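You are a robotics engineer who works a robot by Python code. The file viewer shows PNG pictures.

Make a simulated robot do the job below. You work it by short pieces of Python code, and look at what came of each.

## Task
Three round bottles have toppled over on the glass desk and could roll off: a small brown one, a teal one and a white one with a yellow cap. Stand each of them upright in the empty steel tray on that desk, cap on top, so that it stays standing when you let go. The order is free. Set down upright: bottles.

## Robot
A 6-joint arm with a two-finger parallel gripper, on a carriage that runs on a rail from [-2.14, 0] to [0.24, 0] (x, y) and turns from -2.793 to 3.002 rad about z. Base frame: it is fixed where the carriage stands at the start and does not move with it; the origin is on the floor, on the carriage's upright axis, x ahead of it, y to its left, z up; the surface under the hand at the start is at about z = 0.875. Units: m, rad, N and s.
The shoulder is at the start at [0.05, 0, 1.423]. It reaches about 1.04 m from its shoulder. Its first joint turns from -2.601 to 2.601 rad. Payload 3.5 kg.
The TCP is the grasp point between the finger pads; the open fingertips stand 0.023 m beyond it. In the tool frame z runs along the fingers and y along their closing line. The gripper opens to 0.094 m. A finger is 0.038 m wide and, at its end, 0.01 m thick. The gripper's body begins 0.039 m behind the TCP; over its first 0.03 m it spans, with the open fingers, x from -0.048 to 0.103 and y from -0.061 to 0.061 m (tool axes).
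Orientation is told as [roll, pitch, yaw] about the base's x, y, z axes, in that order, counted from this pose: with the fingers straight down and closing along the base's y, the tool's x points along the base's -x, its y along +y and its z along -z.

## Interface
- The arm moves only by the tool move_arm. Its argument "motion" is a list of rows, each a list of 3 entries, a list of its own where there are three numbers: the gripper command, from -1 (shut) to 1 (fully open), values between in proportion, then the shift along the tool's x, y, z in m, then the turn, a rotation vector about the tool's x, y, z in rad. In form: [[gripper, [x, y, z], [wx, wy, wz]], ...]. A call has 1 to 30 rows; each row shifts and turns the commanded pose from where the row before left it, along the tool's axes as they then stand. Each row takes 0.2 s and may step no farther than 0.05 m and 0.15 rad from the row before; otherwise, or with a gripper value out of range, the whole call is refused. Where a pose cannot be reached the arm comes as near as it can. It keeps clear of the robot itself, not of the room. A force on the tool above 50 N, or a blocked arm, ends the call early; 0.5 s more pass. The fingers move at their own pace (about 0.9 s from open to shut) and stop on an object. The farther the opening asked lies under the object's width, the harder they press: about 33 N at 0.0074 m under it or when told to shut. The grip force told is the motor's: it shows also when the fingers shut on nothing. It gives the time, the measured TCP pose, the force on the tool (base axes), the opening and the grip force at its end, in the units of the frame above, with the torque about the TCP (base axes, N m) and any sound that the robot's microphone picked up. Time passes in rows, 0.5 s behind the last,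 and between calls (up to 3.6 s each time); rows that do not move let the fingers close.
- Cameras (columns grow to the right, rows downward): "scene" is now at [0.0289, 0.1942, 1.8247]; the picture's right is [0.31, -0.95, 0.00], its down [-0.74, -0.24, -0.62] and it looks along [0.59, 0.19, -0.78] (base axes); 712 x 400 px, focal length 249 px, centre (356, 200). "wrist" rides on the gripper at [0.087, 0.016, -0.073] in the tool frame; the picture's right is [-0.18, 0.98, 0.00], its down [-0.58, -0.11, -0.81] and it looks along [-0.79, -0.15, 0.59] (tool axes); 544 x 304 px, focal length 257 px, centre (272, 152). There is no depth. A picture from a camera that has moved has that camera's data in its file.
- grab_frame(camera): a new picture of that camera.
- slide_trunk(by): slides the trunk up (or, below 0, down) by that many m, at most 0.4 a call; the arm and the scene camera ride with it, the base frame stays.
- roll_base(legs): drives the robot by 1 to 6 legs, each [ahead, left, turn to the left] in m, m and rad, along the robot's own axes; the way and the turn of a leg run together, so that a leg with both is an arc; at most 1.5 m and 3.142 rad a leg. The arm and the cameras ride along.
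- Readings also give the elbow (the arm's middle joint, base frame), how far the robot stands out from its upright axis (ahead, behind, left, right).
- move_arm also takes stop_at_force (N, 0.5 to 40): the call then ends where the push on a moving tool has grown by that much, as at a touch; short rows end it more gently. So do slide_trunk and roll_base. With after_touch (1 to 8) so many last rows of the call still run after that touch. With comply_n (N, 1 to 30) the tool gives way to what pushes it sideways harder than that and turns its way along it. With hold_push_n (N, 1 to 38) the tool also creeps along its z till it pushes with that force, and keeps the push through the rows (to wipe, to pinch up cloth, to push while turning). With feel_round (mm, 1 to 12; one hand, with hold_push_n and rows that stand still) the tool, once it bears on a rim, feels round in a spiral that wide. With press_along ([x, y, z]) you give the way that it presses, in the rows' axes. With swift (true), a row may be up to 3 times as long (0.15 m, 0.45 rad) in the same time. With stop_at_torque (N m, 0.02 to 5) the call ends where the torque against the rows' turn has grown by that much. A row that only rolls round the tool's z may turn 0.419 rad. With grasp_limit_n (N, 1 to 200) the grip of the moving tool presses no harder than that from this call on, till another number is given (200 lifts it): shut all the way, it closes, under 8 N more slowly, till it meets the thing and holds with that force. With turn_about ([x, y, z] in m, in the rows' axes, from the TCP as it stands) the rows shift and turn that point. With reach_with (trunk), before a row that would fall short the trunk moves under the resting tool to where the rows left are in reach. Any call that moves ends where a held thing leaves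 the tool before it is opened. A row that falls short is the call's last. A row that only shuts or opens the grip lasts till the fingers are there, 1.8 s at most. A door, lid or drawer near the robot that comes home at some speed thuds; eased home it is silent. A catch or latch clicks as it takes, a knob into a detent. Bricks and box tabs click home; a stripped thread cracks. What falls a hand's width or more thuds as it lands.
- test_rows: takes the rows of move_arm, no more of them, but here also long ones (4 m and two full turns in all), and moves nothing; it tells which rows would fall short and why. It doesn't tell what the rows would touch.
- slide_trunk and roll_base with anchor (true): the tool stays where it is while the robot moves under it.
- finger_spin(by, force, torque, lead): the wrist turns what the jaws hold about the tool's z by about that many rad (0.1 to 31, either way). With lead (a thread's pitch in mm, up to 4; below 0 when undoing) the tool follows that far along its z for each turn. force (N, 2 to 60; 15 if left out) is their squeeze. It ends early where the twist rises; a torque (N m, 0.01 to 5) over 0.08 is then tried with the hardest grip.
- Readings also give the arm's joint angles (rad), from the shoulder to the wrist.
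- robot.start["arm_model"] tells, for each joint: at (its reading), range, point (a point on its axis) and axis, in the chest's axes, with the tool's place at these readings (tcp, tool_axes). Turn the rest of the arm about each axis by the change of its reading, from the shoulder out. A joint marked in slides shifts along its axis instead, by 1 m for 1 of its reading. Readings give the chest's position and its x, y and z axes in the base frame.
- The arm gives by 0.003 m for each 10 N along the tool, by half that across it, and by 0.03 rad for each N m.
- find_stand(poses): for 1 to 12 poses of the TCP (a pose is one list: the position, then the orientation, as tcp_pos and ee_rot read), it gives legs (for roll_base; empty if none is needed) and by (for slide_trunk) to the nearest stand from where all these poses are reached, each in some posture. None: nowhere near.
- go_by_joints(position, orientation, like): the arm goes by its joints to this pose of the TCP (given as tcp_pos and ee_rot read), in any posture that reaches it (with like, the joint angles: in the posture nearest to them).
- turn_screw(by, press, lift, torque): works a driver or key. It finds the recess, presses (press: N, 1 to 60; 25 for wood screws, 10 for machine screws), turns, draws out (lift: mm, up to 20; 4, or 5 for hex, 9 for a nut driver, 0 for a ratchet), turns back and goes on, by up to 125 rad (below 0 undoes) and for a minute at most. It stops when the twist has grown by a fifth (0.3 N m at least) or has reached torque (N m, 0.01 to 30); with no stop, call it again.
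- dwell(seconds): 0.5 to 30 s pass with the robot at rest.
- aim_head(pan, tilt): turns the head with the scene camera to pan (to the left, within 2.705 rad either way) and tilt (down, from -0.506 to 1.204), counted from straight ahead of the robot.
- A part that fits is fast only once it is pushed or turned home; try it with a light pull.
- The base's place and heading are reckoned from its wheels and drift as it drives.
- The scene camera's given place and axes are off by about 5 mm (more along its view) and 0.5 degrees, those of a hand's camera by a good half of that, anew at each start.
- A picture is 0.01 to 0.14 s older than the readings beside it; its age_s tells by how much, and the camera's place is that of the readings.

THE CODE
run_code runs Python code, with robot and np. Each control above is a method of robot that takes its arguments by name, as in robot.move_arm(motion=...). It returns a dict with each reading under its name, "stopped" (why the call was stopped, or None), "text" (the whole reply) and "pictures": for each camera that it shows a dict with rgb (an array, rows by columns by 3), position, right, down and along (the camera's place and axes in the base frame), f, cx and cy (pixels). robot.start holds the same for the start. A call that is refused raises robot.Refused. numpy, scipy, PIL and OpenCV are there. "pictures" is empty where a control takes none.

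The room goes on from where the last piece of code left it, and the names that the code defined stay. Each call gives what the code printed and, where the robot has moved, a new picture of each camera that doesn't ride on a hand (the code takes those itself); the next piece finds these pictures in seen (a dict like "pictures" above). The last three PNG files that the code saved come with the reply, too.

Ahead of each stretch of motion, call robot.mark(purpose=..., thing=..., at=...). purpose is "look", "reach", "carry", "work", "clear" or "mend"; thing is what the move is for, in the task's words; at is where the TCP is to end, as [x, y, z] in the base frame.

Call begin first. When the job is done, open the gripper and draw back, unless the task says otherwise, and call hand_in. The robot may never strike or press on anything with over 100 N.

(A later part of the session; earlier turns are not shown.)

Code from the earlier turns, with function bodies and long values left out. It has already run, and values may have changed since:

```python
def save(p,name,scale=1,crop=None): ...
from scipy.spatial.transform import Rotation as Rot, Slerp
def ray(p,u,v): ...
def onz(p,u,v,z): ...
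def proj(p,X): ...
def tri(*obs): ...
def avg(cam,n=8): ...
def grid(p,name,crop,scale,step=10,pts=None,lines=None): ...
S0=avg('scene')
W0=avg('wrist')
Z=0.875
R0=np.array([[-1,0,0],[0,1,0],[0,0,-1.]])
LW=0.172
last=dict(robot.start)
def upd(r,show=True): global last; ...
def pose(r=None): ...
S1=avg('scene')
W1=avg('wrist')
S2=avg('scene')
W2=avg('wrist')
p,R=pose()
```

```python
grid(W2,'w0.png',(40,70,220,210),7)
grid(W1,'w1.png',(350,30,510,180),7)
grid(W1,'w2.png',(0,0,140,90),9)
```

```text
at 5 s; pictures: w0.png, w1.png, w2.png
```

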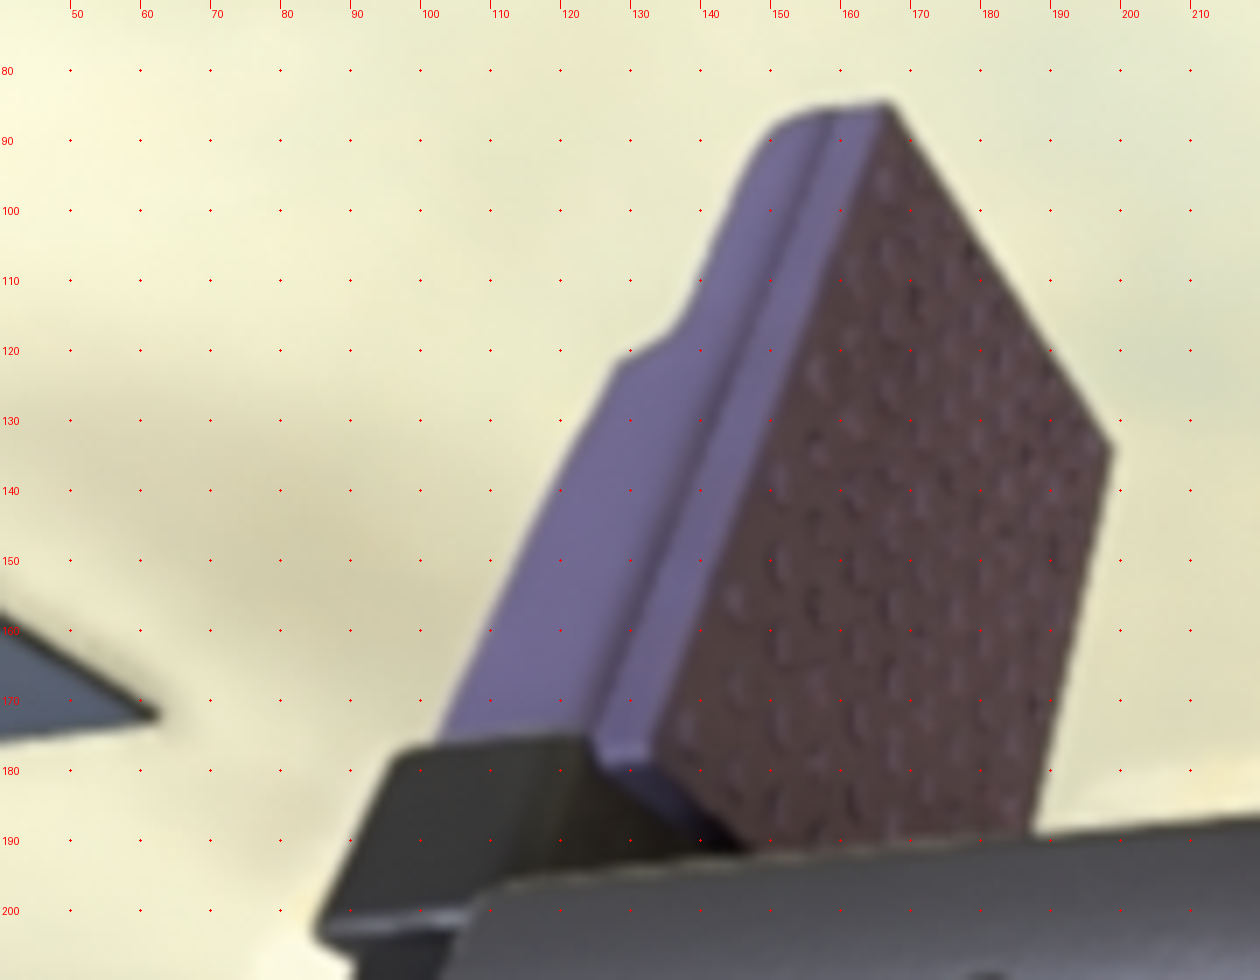

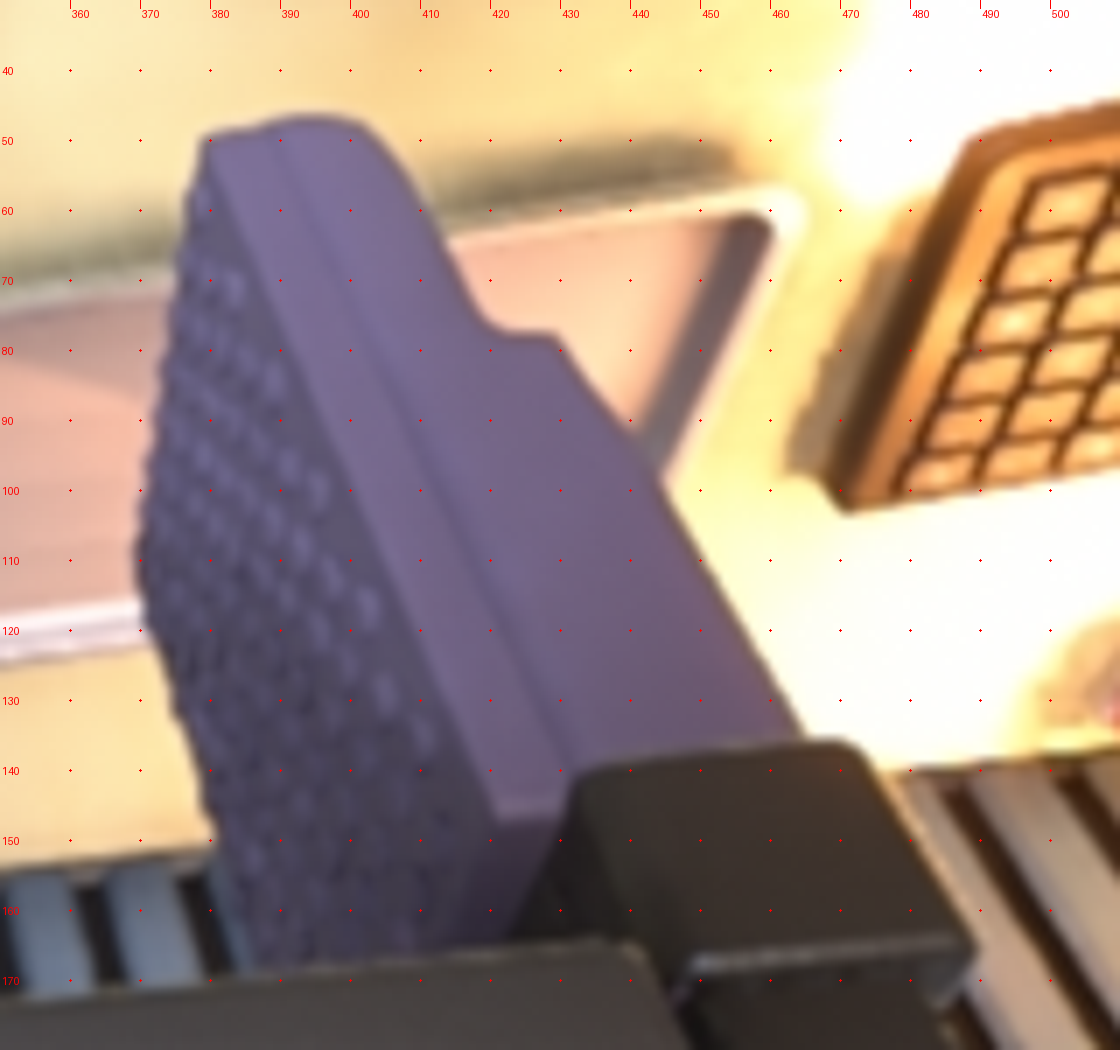

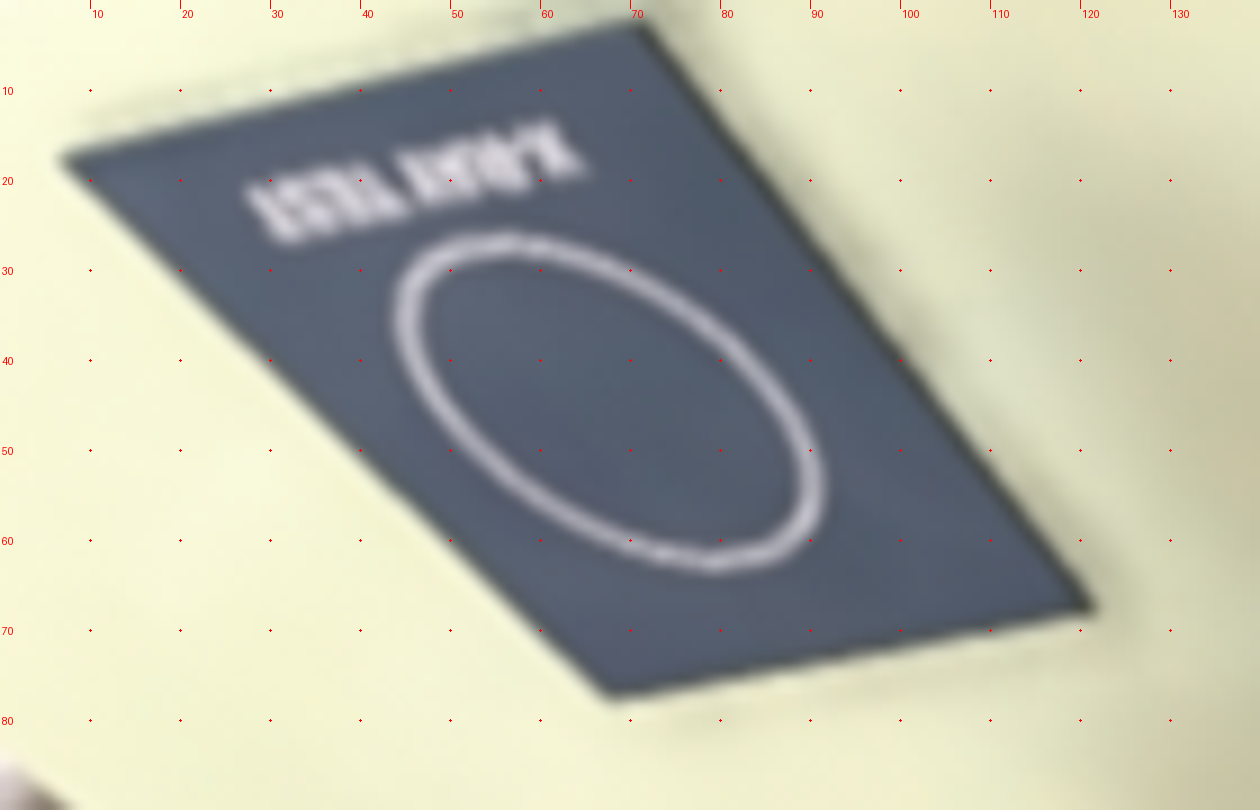

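```python
from scipy.optimize import least_squares
def camR(p): return np.stack([p['right'],p['down'],p['along']],1)
def corr(p,c):
    q=dict(p);C=camR(p);q['position']=np.array(p['position'])+C@c[:3]
    C=C@Rot.from_rotvec(c[3:6]).as_matrix();q['right'],q['down'],q['along']=C.T;return q
p,R=pose()
WT=dict(W2);WT['position']=R.T@(W2['position']-p)
for k in('right','down','along'):WT[k]=R.T@W2[k]
print({k:v for k,v in WT.items() if k!='rgb'})
def linedist(p,u,v,P,a):
    o,d=ray(p,u,v);n=np.cross(d,a);n/=np.linalg.norm(n)
    return abs((P-o)@n), (P-o)@p['along']/p['f']
V=dict(W0=W0,W1=W1,W2=W2,S0=S0,S1=S1,S2=S2)
edges=dict(
 brown=[('W2',270,125.3),('W2',306,119.8),('W2',270,153.5),('W2',310,147.6),('W1',272,15.4),('W1',294,9.9),('W1',272,36),('W1',297,30),('W0',281,73.3),('W0',300,69.9),('W0',282,88.7),('W0',302,85)],
 white=[('W1',215,106.6),('W1',258,104.8),('W1',215,129.2),('W1',258,127.5),('W0',230,138),('W0',267,137),('W0',230,157),('W0',267,156.3)],
 teal=[('W0',415,49.3),('W0',475,39.3),('W0',430,77),('W0',475,70),('S2',365,164.3),('S2',392,170.6),('S2',364,179.5),('S2',389,186),('S0',371,186.5),('S0',393,191.8),('S0',370,197.8),('S0',390,203.3)])
pts=dict(c1=[('W1',122.3,68),('W2',63.7,172.4)],c2=[('W1',5.7,17.5),('W0',63.2,73.5)],c3=[('W1',67.5,78.2),('W0',106.4,116.6)],
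 lab1=[('W2',278.7,150.2),('W1',276,30.5),('W0',285.5,86.5)],lab2=[('W2',303.6,146.4),('W1',292.7,26.5),('W0',299,83.6)])
y0=dict(brown=0.04,white=-0.11,teal=0.31)
P0=[tri(*[(V[k],u,v) for k,u,v in o])[0] for o in pts.values()]
x0=np.r_[np.zeros(12),0.0475,-0.028,0.875, .793,0,.016, .986,-.13,.025, .79,0,.028, np.ravel(P0)]
def res(x):
    cw,cs=x[:6],x[6:12];h,z0,Z=x[12:15];r=[]
    r+=list(cw[:3]/.003)+list(cw[3:]/.005)+list(cs[:3]/.006)+list(cs[3:]/.009)+[(h-.0473)/.0006,(Z-.875)/.005]
    T=corr(WT,cw)
    for uv,X,s in [((167.3,84.2),(.019,-h,.023),.8),((199.2,134),(-.019,-h,.023),.8),((132.8,178.7),(.019,-h,z0),.8),((379,49.2),(.019,h,.023),.8),((370,113),(-.019,h,.023),3),((421.3,147),(.019,h,z0),.8)]:
        r+=list((proj(T,X)-uv)/s)
    C={k:corr(v,cw if k[0]=='W' else cs) for k,v in V.items()}
    for i,(n,E) in enumerate(edges.items()):
        bx,th,rad=x[15+3*i:18+3*i];P=np.array([bx,y0[n],Z+rad]);a=np.array([np.sin(th),-np.cos(th),0])
        for k,u,v in E:
            d,px=linedist(C[k],u,v,P,a);r.append((d-rad)/px/.5)
    for i,(n,O) in enumerate(pts.items()):
        X=x[24+3*i:27+3*i]
        for k,u,v in O: r+=list((proj(C[k],X)-(u,v))/.5)
        if n[0]=='c': r.append((X[2]-Z-.001)/.001)
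    return np.array(r)
f=least_squares(res,x0,x_scale=.01);x=f.x;sd=np.sqrt(np.diag(np.linalg.inv(f.jac.T@f.jac)))
print(x[:6],x[6:12],x[12:15],x[15:24].reshape(3,3),x[24:].reshape(-1,3),sd[:24],np.round(f.fun,1),sep='\n')
cw,cs=x[:6],x[6:12]
```

```text
{'position': array([ 0.0869,  0.0166, -0.0729]), 'right': array([-0.186 ,  0.9825, -0.0004]), 'down': array([-0.5816, -0.1104, -0.8059]), 'along': array([-0.7919, -0.1497,  0.5921]), 'f': 257.2, 'cx': 272.0, 'cy': 152.0, 'age_s': 0.092}
[-0.0013  0.0013 -0.0013 -0.0023  0.0003  0.0024]
[ 0.0002  0.0008  0.0019  0.0005  0.0011 -0.005 ]
[ 0.0478 -0.0284  0.8746]
[[ 0.796   0.0454  0.0156]
 [ 0.9889 -0.1394  0.0263]
 [ 0.796   0.0035  0.0275]]
[[ 0.8326 -0.2973  0.8758]
 [ 0.7037 -0.4269  0.8756]
 [ 0.8337 -0.4269  0.8756]
 [ 0.7982  0.0288  0.906 ]
 [ 0.7965  0.0567  0.906 ]]
[0.0003 0.0005 0.0011 0.0019 0.0026 0.002  0.0059 0.0042 0.0057 0.0044
 0.0087 0.0079 0.0005 0.0006 0.0013 0.0014 0.0142 0.0002 0.0023 0.0137
 0.0004 0.0019 0.0117 0.0004]
[-0.4  0.4 -0.4 -0.5  0.1  0.5  0.   0.1  0.3  0.1  0.1 -0.6  0.9 -0.1
 -0.2 -0.3  1.1  1.  -0.3 -0.5 -0.3 -0.2 -0.4 -0.   0.1  0.3  0.6 -0.1
  0.6  0.1 -0.4 -0.2  0.3 -0.3  0.3 -0.4 -0.6 -0.5 -0.1  0.3  0.5 -0.1
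  0.2 -0.3 -0.6  0.2 -0.5 -0.2  0.  -0.7  0.8  0.4 -0.1  1.  -0.1  0.1
 -0.2  0.6 -0.8 -0.3  0.5  0.1  0.1  0.7 -0.8 -0.8  1.  -0.   0.3 -0.3
 -0.4  0.4  0.  -0.3  0.1  0.3  0.3  0.3 -0.6  0.1  0.1 -0.4  0.1  0.3
 -0.3]
at 5 s; pictures: none, as the robot has not moved
```

```python
Z=0.875
C={k:corr(v,cw if k[0]=='W' else cs) for k,v in V.items()}
B={}
for i,n in enumerate(edges):
    bx,th,rad=x[15+3*i:18+3*i];B[n]=dict(P=np.array([bx,y0[n],Z+rad]),a=np.array([np.sin(th),-np.cos(th),0]),r=rad)
def salong(b,p,u,v):
    o,d=ray(p,u,v);s,t=np.linalg.lstsq(np.stack([b['a'],-d],1),o-b['P'],rcond=None)[0];return round(float(s),4)
print('brown bot',[salong(B['brown'],C[k],u,v) for k,u,v in [('W2',309,119.8),('W2',312.7,147),('W1',295.3,9.8),('W1',298.5,29.5)]],'sh',salong(B['brown'],C['W2'],268,153.5),'top',[salong(B['brown'],C[k],u,v) for k,u,v in [('W2',245.5,135.5),('W2',247.5,150.5),('W1',254,24.5),('W1',256,35.5)]])
print('white bot',[salong(B['white'],C[k],u,v) for k,u,v in [('W1',260,104.8),('W1',260,127.3),('W0',269,137),('W0',269,156)]],'sh',salong(B['white'],C['W1'],213,129),'top',[salong(B['white'],C[k],u,v) for k,u,v in [('W1',196,113),('W1',197,125)]])
print('teal bot',[salong(B['teal'],C[k],u,v) for k,u,v in [('S2',363.3,164.2),('S2',361,179),('W0',481,39),('S0',369.8,186.5)]],'sh',salong(B['teal'],C['S2'],394,171),salong(B['teal'],C['W1'],426,18),'top',[salong(B['teal'],C[k],u,v) for k,u,v in [('S2',404.5,181.5),('W2',1183/2.5,306/2.5)]])
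print('blue top',tri((C['W0'],321.6,89.5),(C['W1'],320.8,30.5),(C['W2'],349.3,161)))
print('orangeR top',tri((C['W0'],294,157.5),(C['W1'],289,126.5),(C['S2'],467.5,149)))
print('orangeL top',tri((C['S0'],357.2,181.5),(C['S2'],346.8,158.3)), onz(C['S2'],346.5,179,Z),onz(C['S2'],346.5,151,Z+.07),onz(C['S2'],346.5,165.5,Z+.07))
def circ(c,a,r,n=25):
    a=np.array(a,float);u=np.cross(a,[1,.1,.2]);u/=np.linalg.norm(u);v=np.cross(a,u);t=np.linspace(0,2*np.pi,n)
    return np.array(c)+r*(np.outer(np.cos(t),u)+np.outer(np.sin(t),v))
for h in (.015,.02,.025):
    print(h,'near',onz(C['W1'],360,71.3,Z+h),onz(C['W1'],440,59,Z+h),onz(C['W2'],1290/2.5,424/2.5,Z+h),'far',onz(C['W1'],360,125,Z+h),'right',onz(C['W1'],333.3,100,Z+h),'left',onz(C['W1'],456,80,Z+h),onz(C['S2'],379,142,Z+h))
print('floor far',onz(C['W1'],355,117.3,Z+.002),'right',onz(C['W1'],339.3,100,Z+.002),'left',onz(C['W1'],444.5,80,Z+.002))
save(S1,'s1.png',2)
```

```text
brown bot [-0.0261, -0.0259, -0.0249, -0.0253] sh 0.0253 top [0.0485, 0.0489, 0.0481, 0.0488]
white bot [-0.0669, -0.0647, -0.0657, -0.064] sh 0.0473 top [0.0855, 0.0852]
teal bot [-0.0706, -0.0663, -0.0801, -0.0697] sh 0.0475 0.0444 top [0.0938, 0.0847]
blue top (array([0.7989, 0.1   , 0.9298]), [0.0015, 0.0005, 0.001])
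orangeR top (array([0.9802, 0.0222, 0.9595]), [0.001, 0.0016, 0.0009])
orangeL top (array([0.8054, 0.4419, 0.9432]), [0.0008, 0.0008]) [0.7648 0.4313 0.875 ] [0.8413 0.4566 0.945 ] [0.7662 0.4299 0.945 ]
0.015 near [0.9214 0.1783 0.89  ] [0.9213 0.3271 0.89  ] [0.9238 0.3331 0.89  ] far [1.0869 0.1919 0.89  ] right [0.9893 0.1258 0.89  ] left [0.9811 0.3763 0.89  ] [1.0017 0.3664 0.89  ]
0.02 near [0.9174 0.177  0.895 ] [0.9173 0.3241 0.895 ] [0.9143 0.3259 0.895 ] far [1.081  0.1905 0.895 ] right [0.9845 0.1251 0.895 ] left [0.9764 0.3727 0.895 ] [0.9955 0.3652 0.895 ]
0.025 near [0.9133 0.1757 0.9   ] [0.9133 0.3211 0.9   ] [0.9049 0.3186 0.9   ] far [1.0751 0.189  0.9   ] right [0.9797 0.1244 0.9   ] left [0.9717 0.3691 0.9   ] [0.9892 0.3639 0.9   ]
floor far [1.0704 0.1811 0.877 ] right [1.0044 0.1413 0.877 ] left [0.9886 0.3614 0.877 ]
at 5 s; pictures: s1.png
```

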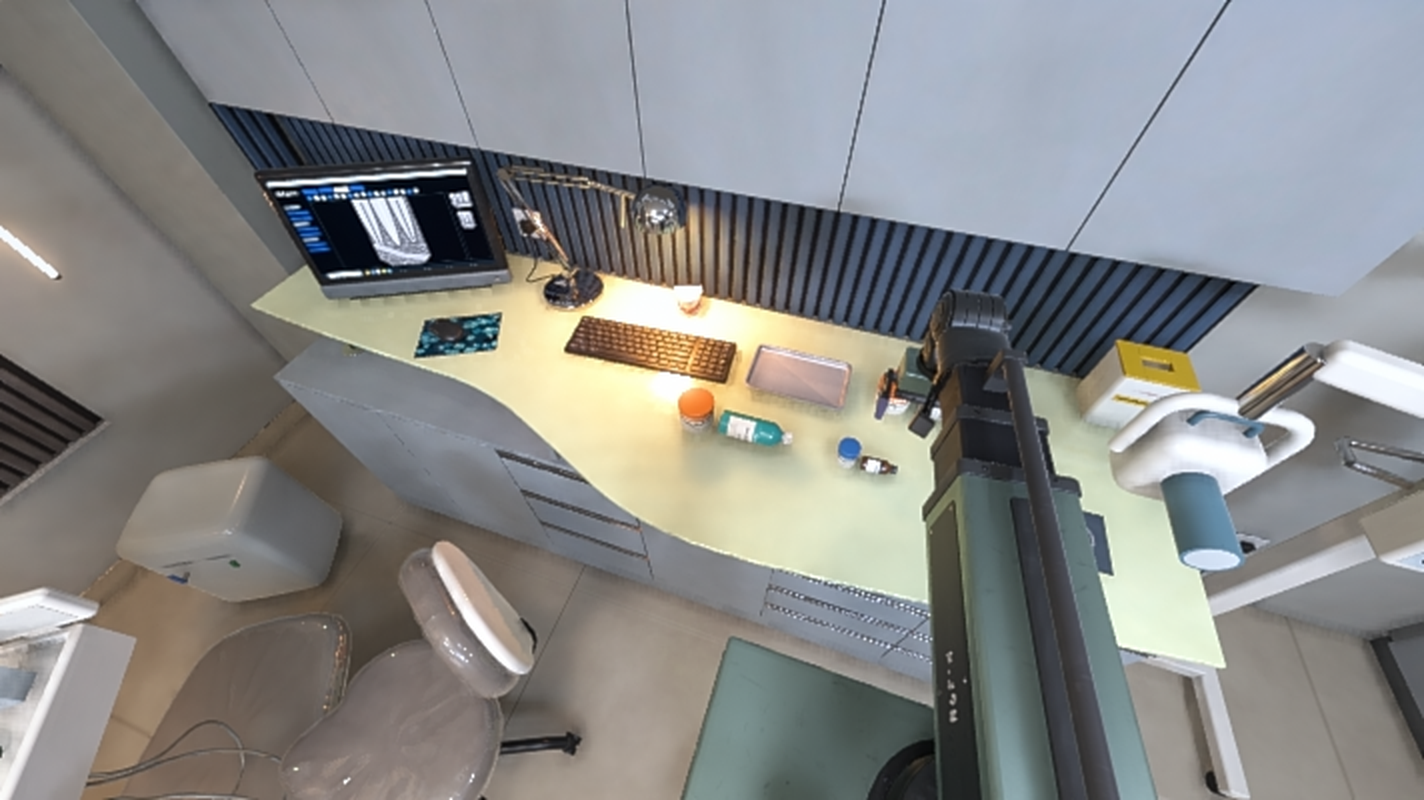

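```python
print('xray cone',tri((C['S0'],594,242),(C['S1'],606.5,279),(C['S2'],699,229)))
print('xray left',tri((C['S0'],551,202),(C['S1'],556,231),(C['S2'],616,177)))
print('lamp',tri((C['S0'],338.5,92.5),(C['S1'],328.5,104),(C['S2'],323,43)))
print('cab',tri((C['S0'],425,91),(C['S1'],420,105),(C['S2'],437,33)))
print('sharps',tri((C['S0'],559,169),(C['S1'],562,188),(C['S2'],610,139)))
ax=np.array([.9948,.1015,0]);lf=np.array([-.1015,.9948,0]);sh=np.array([.05,0,1.423]);ez=np.array([0,0,1.])
def rs(q):
    l,w,h=q;c=sh+ax*l
    return np.r_[proj(C['S0'],c+lf*w+ez*h)-(479,229),proj(C['S0'],c-lf*w+ez*h)-(541,241),proj(C['S0'],c+lf*w-ez*h)-(461.5,253)]
g=least_squares(rs,[.33,.05,.05]);print('tube',g.x,g.fun)
B['teal'].update(bot=-.074,top=.088,sh=.046);B['white'].update(bot=-.065,top=.085,sh=.047);B['brown'].update(bot=-.0258,top=.0487,sh=.025)
SH=np.array([0.1695,0.0])
Rz=lambda t:Rot.from_euler('z',t).as_matrix();Rx=lambda t:Rot.from_euler('x',t).as_matrix();Ry=lambda t:Rot.from_euler('y',t).as_matrix()
def fkR(yaw,q4,q5,q6): return Rz(yaw)@Rx(q4)@Ry(-(q5+np.pi/2))@Rz(-q6)@R0
def ik(p,R):
    W=p-LW*R[:,2];d=W[:2]-SH;yaw=np.arctan2(d[1],d[0])
    a,b,c=Rot.from_matrix(Rz(-yaw)@R@R0.T).as_euler('XYZ')
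    return dict(W=W,yaw=yaw,rad=np.hypot(*d),q=np.array([a,-b-np.pi/2,-c]))
print(ik(*pose()))
def frame(z,xh):
    z=z/np.linalg.norm(z);x_=xh-z*(xh@z);x_/=np.linalg.norm(x_);return np.stack([x_,np.cross(z,x_),z],1)
def pick(b):
    al=b['al'];R=frame(-np.cos(al)*ez-np.sin(al)*b['a'],b['a'])
    p=b['P']+b['a']*(b['bot']+b['g']);p[2]=Z+b['h'];return p,R
def place(b,xy,yaw):
    al=b['al'];d=np.array([np.cos(yaw),np.sin(yaw),0]);R=frame(np.cos(al)*d-np.sin(al)*ez,ez)
    return np.array([*xy,Z+.002+b['g']])-d*(b['h']-b['r']),R
D=np.radians
B['teal'].update(al=D(20),g=.076,h=.035);B['white'].update(al=D(20),g=.074,h=.034);B['brown'].update(al=D(30),g=.039,h=.0325)
for n,xy,yw in [('teal',(1.02,.316),0),('brown',(1.005,.245),0),('white',(.975,.18),0)]:
    print(n,pick(B[n])[0],ik(*pick(B[n])));print('   ',place(B[n],xy,D(yw))[0],ik(*place(B[n],xy,D(yw))))
```

```text
xray cone (array([ 0.6205, -0.3897,  1.1426]), [0.0009, 0.005, 0.0042])
xray left (array([ 0.7716, -0.3001,  1.1191]), [0.0039, 0.0046, 0.0032])
lamp (array([1.1052, 0.6367, 1.2068]), [0.0029, 0.0023, 0.0006])
cab (array([1.0969, 0.2336, 1.2841]), [0.0014, 0.001, 0.0021])
sharps (array([ 1.077 , -0.4167,  1.0415]), [0.0024, 0.0018, 0.0011])
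tube [0.2559 0.0459 0.0503] [-1.6956 -0.0637 -3.946  -1.3428 -3.9195  3.1912]
{'W': array([0.6597, 0.0491, 1.1727]), 'yaw': np.float64(0.09977364524240973), 'rad': np.float64(0.4926502509910245), 'q': array([-0.001 , -1.5709,  0.1008])}
teal [0.796 0.308 0.91 ] {'W': array([0.7962, 0.2492, 1.0716]), 'yaw': np.float64(0.3784452174224458), 'rad': np.float64(0.674395122303704), 'q': array([ 0.3266, -1.4452, -1.2166])}
    [1.0125 0.316  0.953 ] {'W': array([0.8509, 0.316 , 1.0118]), 'yaw': np.float64(0.4342447762134224), 'rad': np.float64(0.7510837387991411), 'q': array([-0.8576, -0.5501, -2.2062])}
brown [0.7965 0.0268 0.9075] {'W': array([ 0.8005, -0.0591,  1.0565]), 'yaw': np.float64(-0.09339228428977879), 'rad': np.float64(0.6337126807579567), 'q': array([ 0.5194, -1.64  , -1.6912])}
    [0.9881 0.245  0.916 ] {'W': array([0.8391, 0.245 , 1.002 ]), 'yaw': np.float64(0.35074469295796634), 'rad': np.float64(0.7130441100038738), 'q': array([-0.5368, -0.621 , -2.5099])}
white [ 0.9876 -0.1189  0.909 ] {'W': array([ 0.9795, -0.1772,  1.0706]), 'yaw': np.float64(-0.21534827371575416), 'rad': np.float64(0.8291033339324474), 'q': array([ 0.3481, -1.5967, -1.6421])}
    [0.9673 0.18   0.951 ] {'W': array([0.8056, 0.18  , 1.0098]), 'yaw': np.float64(0.27574724530785283), 'rad': np.float64(0.661118101292906), 'q': array([-0.6422, -0.4413, -2.4504])}
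at 5 s; pictures: none, as the robot has not moved
```

```python
def gcmd(o): return float(np.clip(2*o/0.094-1,-1,1))
def fk(W,q):
    d=W[:2]-SH;R=fkR(np.arctan2(d[1],d[0]),*q);return W+LW*R[:,2],R
def ease(t,k=.25):
    v=1/(1-k);return np.where(t<k,v*t*t/(2*k),np.where(t>1-k,1-v*(1-t)**2/(2*k),v*(t-k/2)))
def torows(poses,gs):
    rows=[]
    for (p0,Ra),(p1,Rb),g in zip(poses[:-1],poses[1:],gs):
        rows.append([float(g),(Ra.T@(p1-p0)).tolist(),Rot.from_matrix(Ra.T@Rb).as_rotvec().tolist()])
    return rows
def path(target,start=None,ms=.042,mr=.135,via=None,nmin=2):
    s=start or pose();A=ik(*s);E=ik(*target);W1_=E['W'].copy();W1_[2]=A['W'][2]
    mid=(A['W']+W1_)/2
    if via is not None: mid=mid+2*np.array([*via,0])
    for n in range(nmin,31):
        ts=ease(np.linspace(0,1,n+1))
        ps=[fk((1-t)**2*A['W']+2*t*(1-t)*mid+t*t*W1_,A['q']+(E['q']-A['q'])*t) for t in ts]
        rows=torows(ps,[0]*n)
        if max(np.linalg.norm(r[1]) for r in rows)<=ms and max(np.linalg.norm(r[2]) for r in rows)<=mr: return ps
    raise Exception('too long')
def blines(b):
    L=[circ(b['P']+b['a']*s,b['a'],b['r']) for s in (b['bot'],b['sh'])]+[circ(b['P']+b['a']*b['top'],b['a'],b['r']*.5)]
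    return L+[[b['P']+b['a']*b['bot'],b['P']+b['a']*b['top']]]
b=B['teal'];T=pick(b)
ps=path(T);rows=torows(ps,[1]*30);print(len(rows))
t=robot.test_rows(motion=rows);print(t['text'])
if 'would fall short:' not in t['text']:
    robot.mark(purpose='reach',thing='teal bottle',at=T[0].tolist())
    upd(robot.move_arm(motion=rows));print(ps[-1][0],ik(*pose()))
    W3=avg('wrist');S3=avg('scene')
    grid(corr(W3,cw),'w0.png',(0,0,544,304),3,step=20,lines=blines(b))
    grid(corr(S3,cs),'s0.png',(300,90,580,260),5,step=20,lines=sum([blines(k) for k in B.values()],[]))
```

```text
17
every row is in reach
{'stopped': None, 'time_s': 8.4, 'tcp_pos': [0.7971, 0.3074, 1.0123], 'ee_rot': [-0.002, -0.351, 1.569], 'wrist_force': [0.0, -1.2, 0.1], 'torque': [-0.01, 0.0, -0.01], 'opening': 0.0942, 'gripper_force': 0.0, 'joint angles': [-0.379, 0.0, 0.136, 0.136, 0.33, -1.443, -1.216], 'chest position': [0.1189, 0.0001, 1.1744], 'robot x, y, heading': [0.1169, -0.0023, 0.002]} {"joints allow a turn about the tool's z of": [4.189, -1.745]}
[0.796  0.308  1.0111] {'W': array([0.7966, 0.2483, 1.1738]), 'yaw': np.float64(0.37692868480382463), 'rad': np.float64(0.6745000275002581), 'q': array([ 0.3272, -1.4414, -1.2131])}
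at 8 s; pictures: scene, w0.png, s0.png
```

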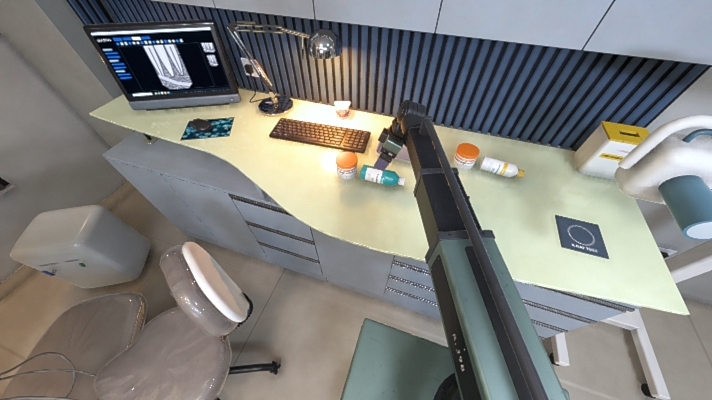

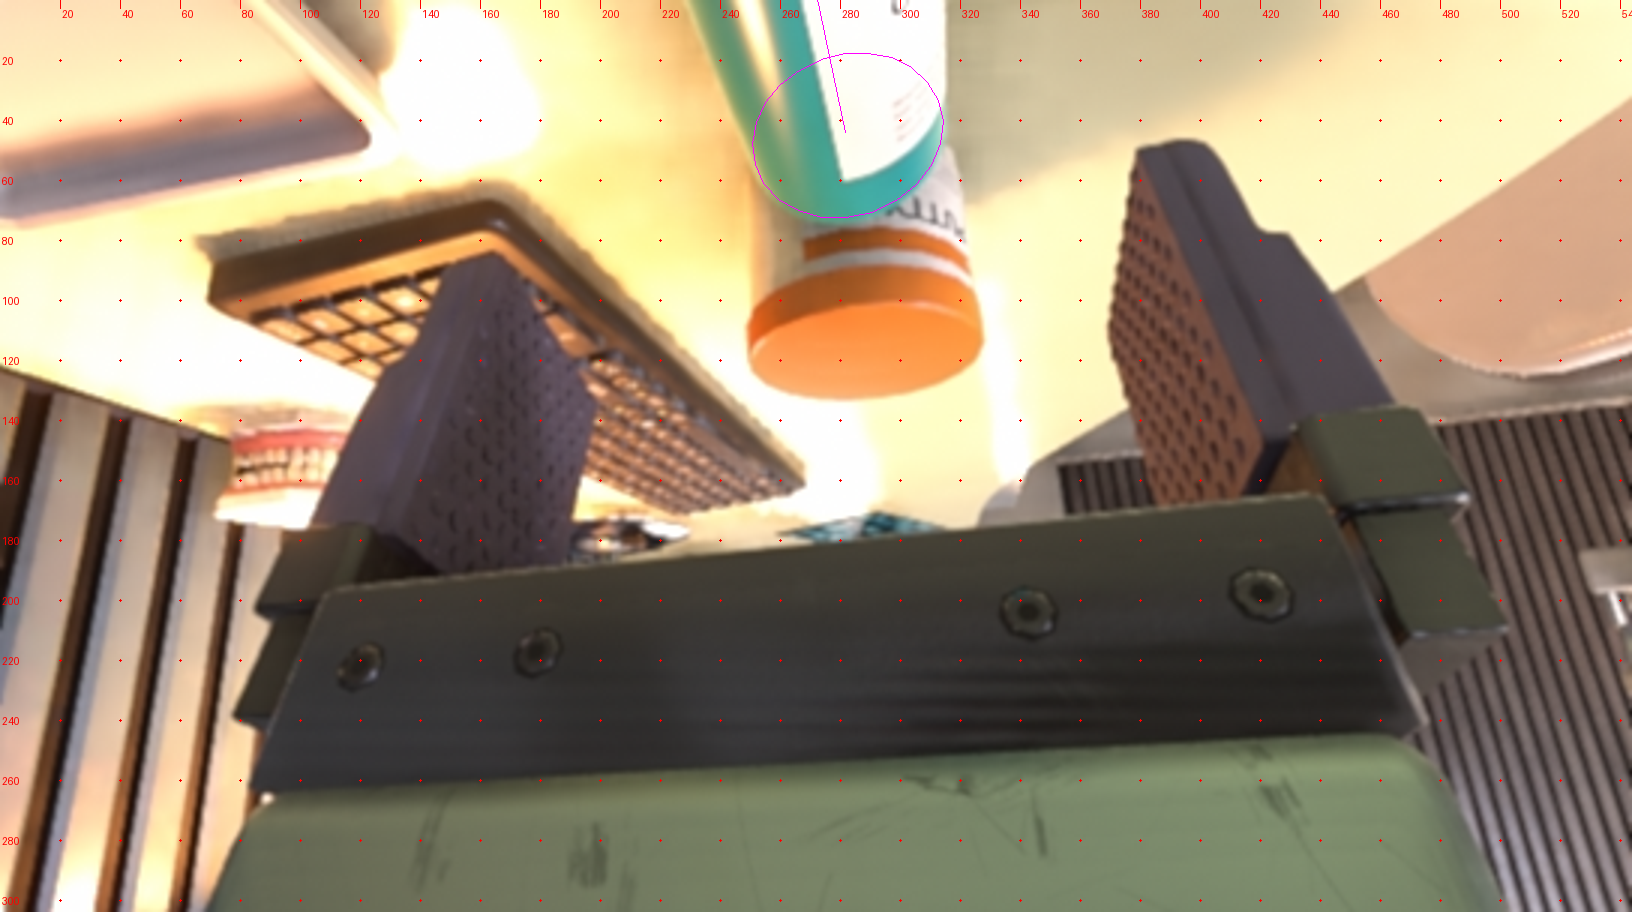

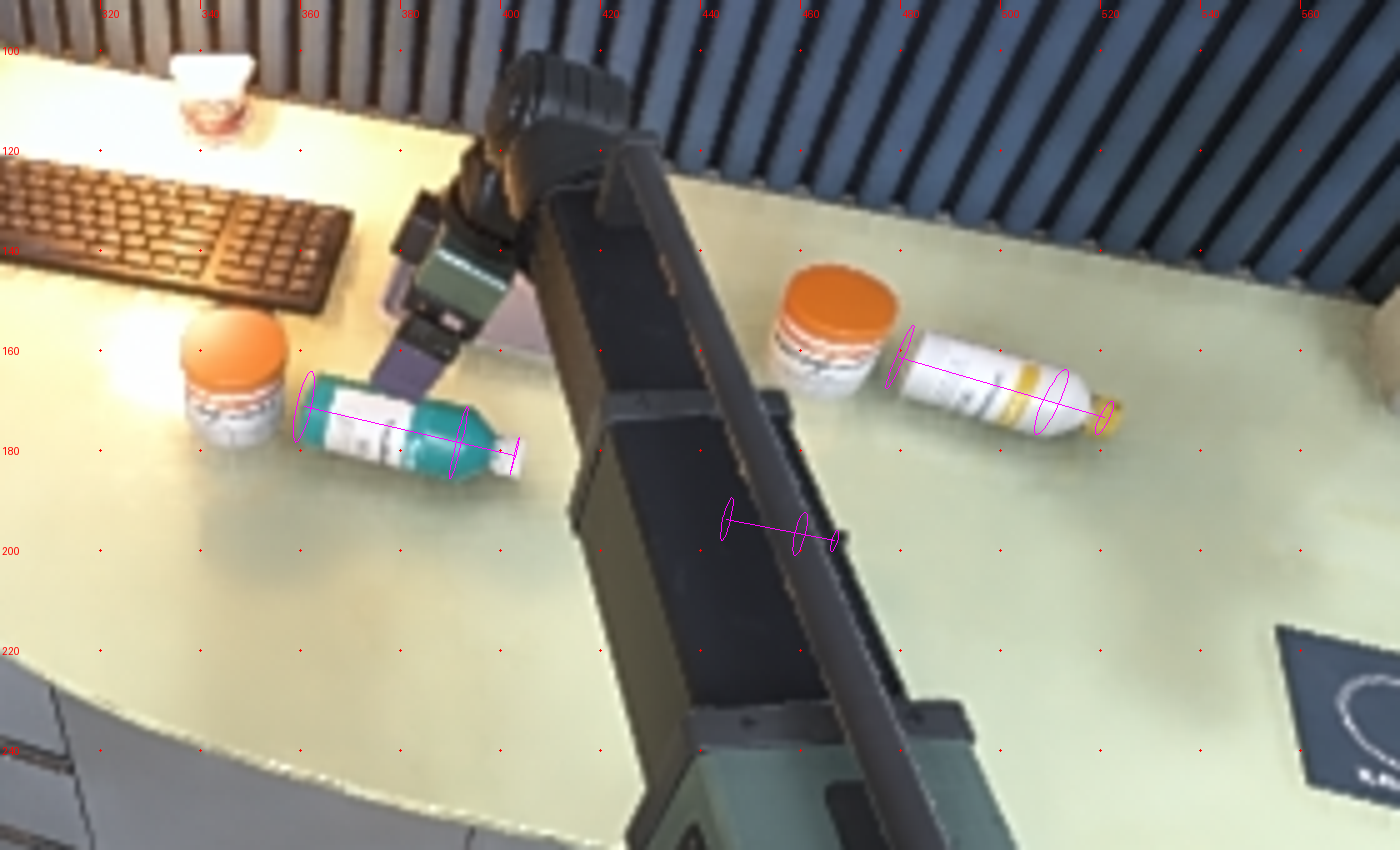

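```python
robot.mark(purpose='reach',thing='teal bottle',at=T[0].tolist())
upd(robot.slide_trunk(by=float(T[0][2]+.0005-pose()[0][2])))
W4=avg('wrist',4)
grid(corr(W4,cw),'w0.png',(0,0,544,304),3,step=20,lines=blines(b)[:2])
if last['stopped'] is None and np.linalg.norm(last['wrist_force'])<4:
    upd(robot.move_arm(motion=[[-1,[0,0,0],[0,0,0]]],grasp_limit_n=28))
    W5=avg('wrist',4);G=pose()
    grid(corr(W5,cw),'w1.png',(0,0,544,304),3,step=20,lines=blines(b)[:2])
```

```text
{'stopped': None, 'time_s': 10.1, 'tcp_pos': [0.796, 0.306, 0.9099], 'ee_rot': [-0.002, -0.351, 1.569], 'wrist_force': [0.5, 0.8, -0.5], 'torque': [-0.02, 0.01, 0.02], 'opening': 0.0942, 'gripper_force': 0.3, 'joint angles': [-0.379, 0.0, 0.136, 0.136, 0.33, -1.442, -1.216], 'chest position': [0.12, -0.0007, 1.0711], 'robot x, y, heading': [0.1169, -0.0023, 0.002]} {}
{'stopped': None, 'time_s': 11.7, 'tcp_pos': [0.7959, 0.3059, 0.91], 'ee_rot': [-0.003, -0.355, 1.571], 'wrist_force': [2.7, 3.3, 16.9], 'torque': [-0.11, -0.02, 0.05], 'opening': 0.0547, 'gripper_force': 26.0, 'joint angles': [-0.377, 0.0, 0.136, 0.136, 0.33, -1.442, -1.216], 'chest position': [0.1182, -0.0006, 1.0713], 'robot x, y, heading': [0.1169, -0.0023, 0.002]} {'mean force': [0.51, 0.49, 3.29], "joints allow a turn about the tool's z of": [4.189, -1.745]}
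at 12 s; pictures: scene, w0.png, w1.png
```

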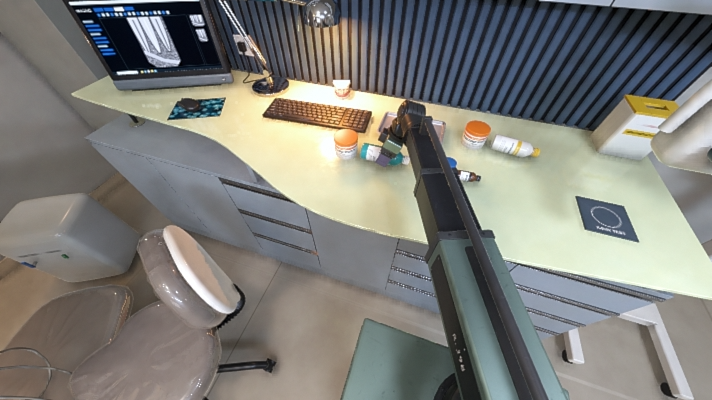

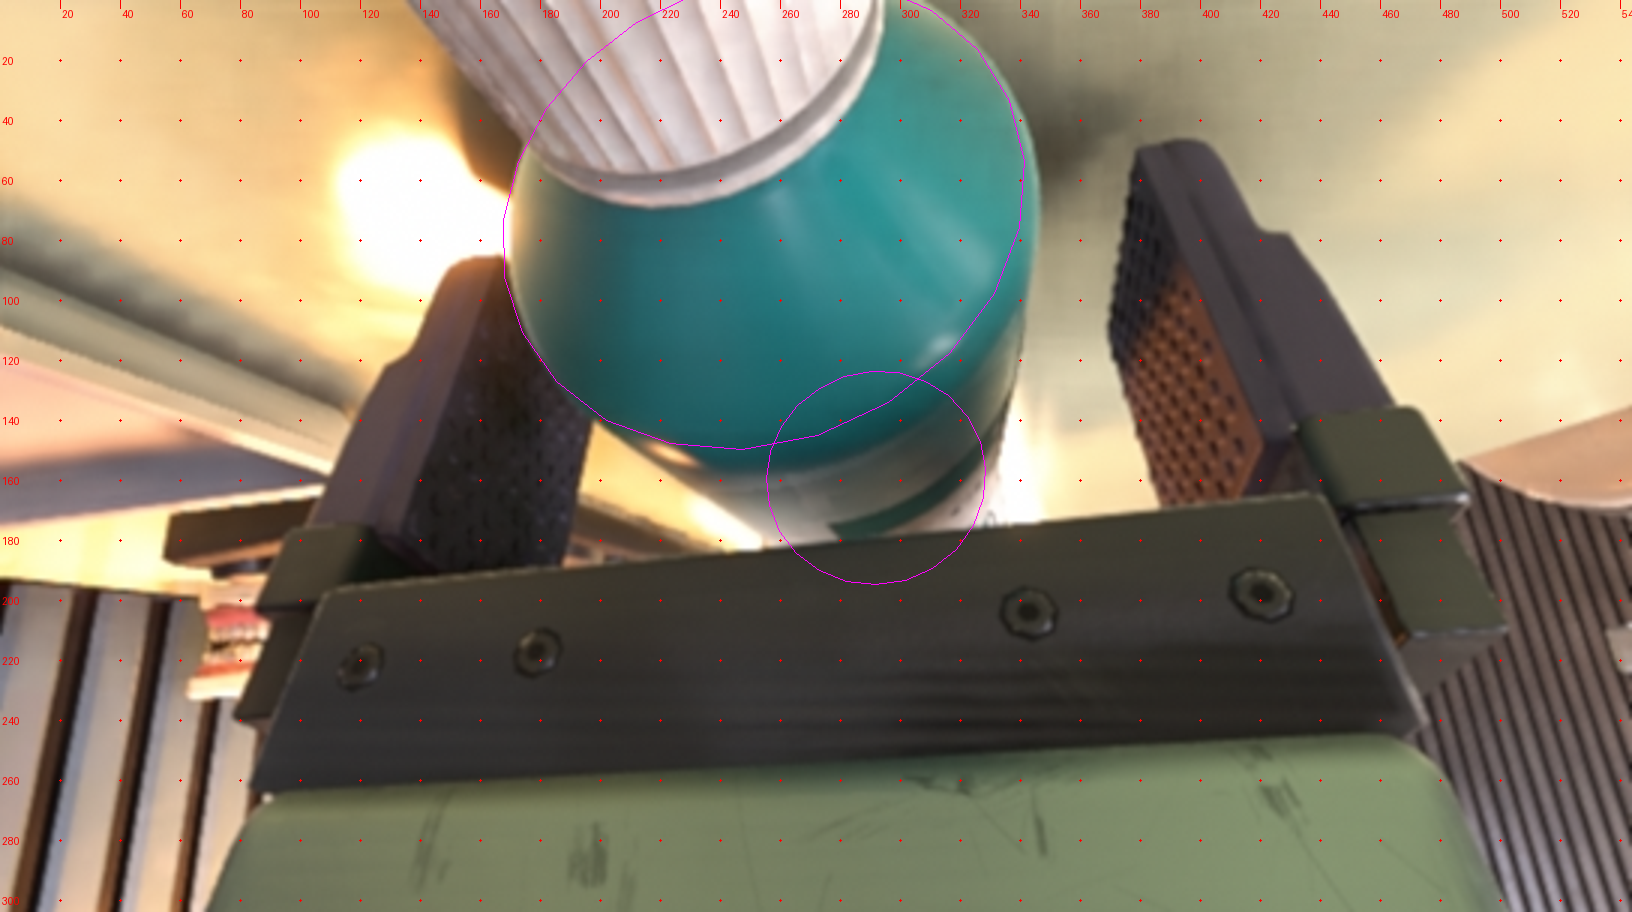

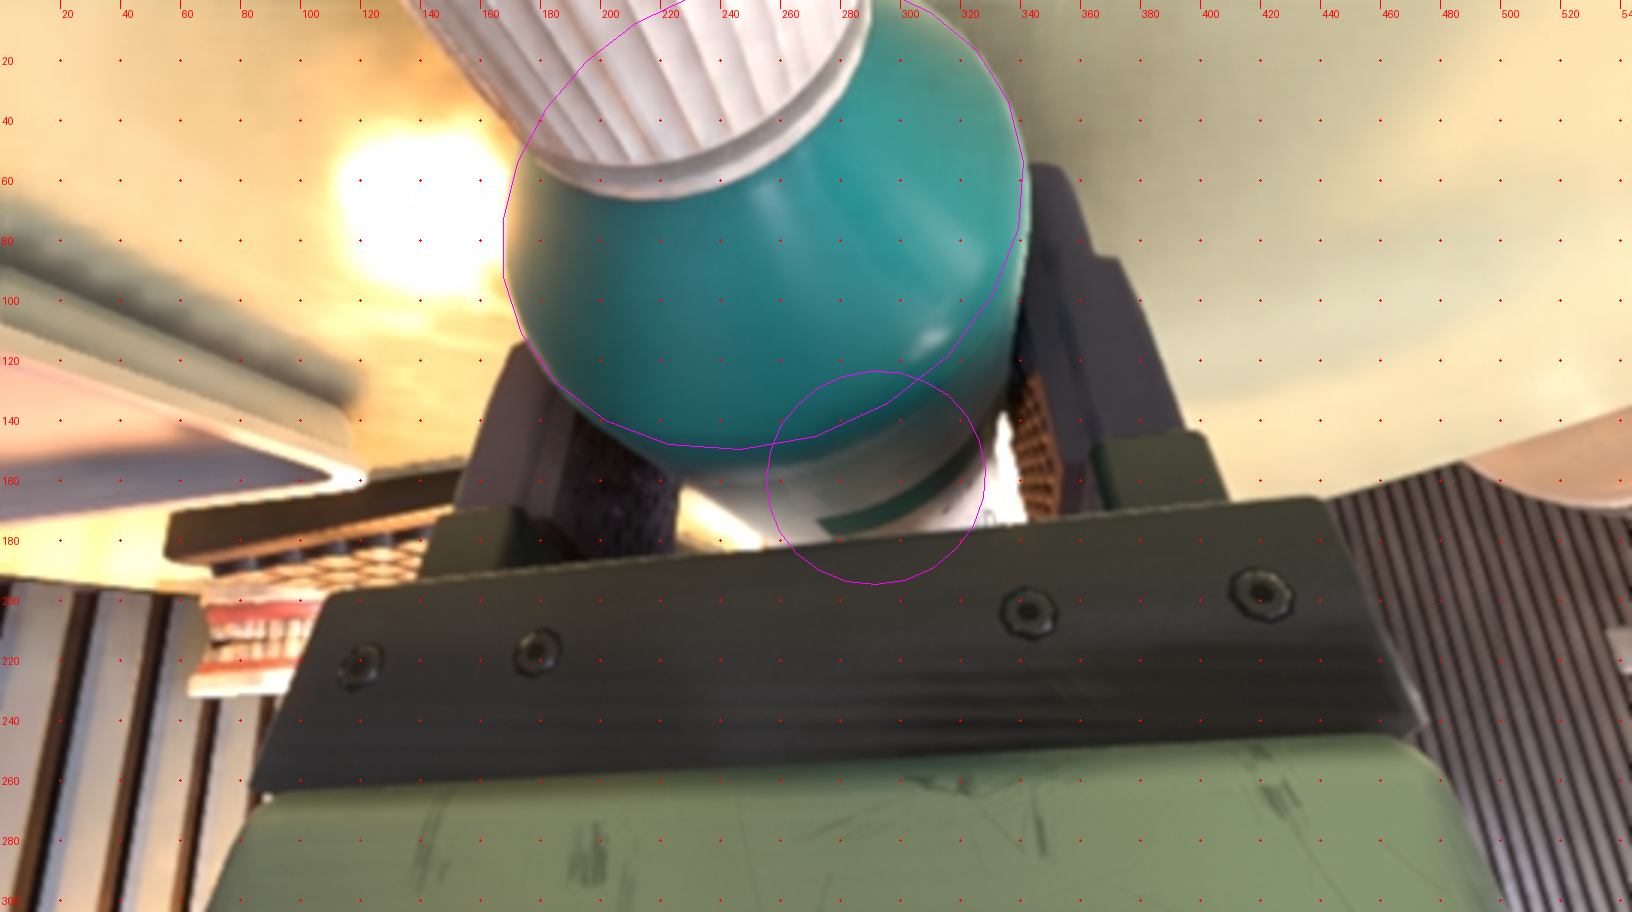

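```python
def inhand(b,G):
    p,R=G;a=R.T@b['a'];a[1]=0;a/=np.linalg.norm(a);o=R.T@(b['P']+b['a']*b['bot']-p);o[1]=0
    b['a_t']=a;b['o_t']=o;b['al_m']=np.arctan2(-a[2],a[0])
def place2(b,xy,yaw):
    al=b['al_m'];d=np.array([np.cos(yaw),np.sin(yaw),0]);R=frame(np.cos(al)*d-np.sin(al)*ez,ez)
    return np.array([*xy,ZF])-R@b['o_t'],R
ZF=Z+.002
b['bot']=-.076;inhand(b,G);print(b)
PT=place2(b,(1.022,.315),0.)
robot.mark(purpose='carry',thing='teal bottle',at=PT[0].tolist())
upd(robot.slide_trunk(by=0.10))
W6=avg('wrist',4)
def held(b,P=None):
    p,R=P or pose();return dict(b,P=p+R@b['o_t']-R@b['a_t']*b['bot'],a=R@b['a_t'])
grid(corr(W6,cw),'w1.png',(0,0,544,304),3,step=20,lines=blines(held(b))[:2])
OBS=dict(blue=(.799,.1,.024,.931),orL=(.803,.442,.041,.948),orR=(.988,.021,.043,.96))
def boxpts(x,y,z,n=6): return np.array([[a,b_,c] for a in np.linspace(*x,n) for b_ in np.linspace(*y,n) for c in np.linspace(*z,n)])
def handpts(o):
    h=o/2
    return np.vstack([boxpts((-.019,.019),(s*h,s*(h+.01)),(0,.023),4) for s in(1,-1)]+[boxpts((-.022,.022),(s*h,s*(h+.014)),(-.06,0),4) for s in(1,-1)]+[boxpts((-.048,.032),(-.046,.046),(-.11,-.039)),boxpts((.08,.118),(0,.04),(-.1,-.062),3),boxpts((-.05,.05),(-.05,.05),(-.22,-.12))])
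def botpts(b): return np.vstack([circ(b['o_t']+b['a_t']*s,b['a_t'],b['r'],13) for s in np.linspace(0,b['top']-b['bot'],8)])
def clear(ps,pts):
    X=np.vstack([p+pts@R.T for p,R in ps]);out={'desk':X[:,2].min()-Z}
    for n,(ox,oy,r,h) in OBS.items():
        dr=np.hypot(X[:,0]-ox,X[:,1]-oy)-r;dz=X[:,2]-h
        out[n]=np.where((dr>0)&(dz>0),np.hypot(dr,dz),np.maximum(dr,dz)).min()
    e=np.maximum(abs(X[:,0]-.999)-.079,abs(X[:,1]-.249)-.119);dr=abs(e)-.006;dz=X[:,2]-Z-.019
    out['rim']=np.where((dr>0)&(dz>0),np.hypot(dr,dz),np.maximum(dr,dz)).min()
    return {k:round(float(v),3) for k,v in out.items()}
ps=path(PT);print(len(ps)-1,clear(ps,botpts(b)),clear(ps,handpts(.055)),clear([PT],handpts(.08)),PT[0],ik(*PT))
```

```text
{'P': array([0.796 , 0.31  , 0.9025]), 'a': array([ 0.0035, -1.    ,  0.    ]), 'r': np.float64(0.027501317759461845), 'bot': -0.076, 'top': 0.088, 'sh': 0.046, 'al': np.float64(0.3490658503988659), 'g': 0.076, 'h': 0.035, 'a_t': array([ 0.9377,  0.    , -0.3476]), 'o_t': array([-0.0725,  0.    ,  0.0349]), 'al_m': np.float64(0.3549891884924891)}
{'stopped': 'the held thing left the tool; the commanded pose is now the measured one', 'time_s': 13.5, 'tcp_pos': [0.7968, 0.3064, 1.0106], 'ee_rot': [-0.003, -0.356, 1.571], 'wrist_force': [1.0, -0.4, 0.6], 'torque': [0.0, 0.03, 0.0], 'opening': 0.0332, 'gripper_force': 0.0, 'joint angles': [-0.377, 0.0, 0.136, 0.136, 0.332, -1.44, -1.216], 'chest position': [0.1198, -0.0013, 1.1715], 'robot x, y, heading': [0.1169, -0.0023, 0.002]} {}
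23 {'desk': 0.08, 'blue': 0.105, 'orL': 0.03, 'orR': 0.161, 'rim': 0.063} {'desk': 0.098, 'blue': 0.108, 'orL': 0.085, 'orR': 0.17, 'rim': 0.094} {'desk': 0.051, 'blue': 0.15, 'orL': 0.047, 'orR': 0.197, 'rim': 0.032} [1.0145 0.315  0.9571] {'W': array([0.8532, 0.315 , 1.0169]), 'yaw': np.float64(0.43172569453082454), 'rad': np.float64(0.7527982979821527), 'q': array([-0.8458, -0.5517, -2.2171])}
at 14 s; pictures: scene, w1.png
```

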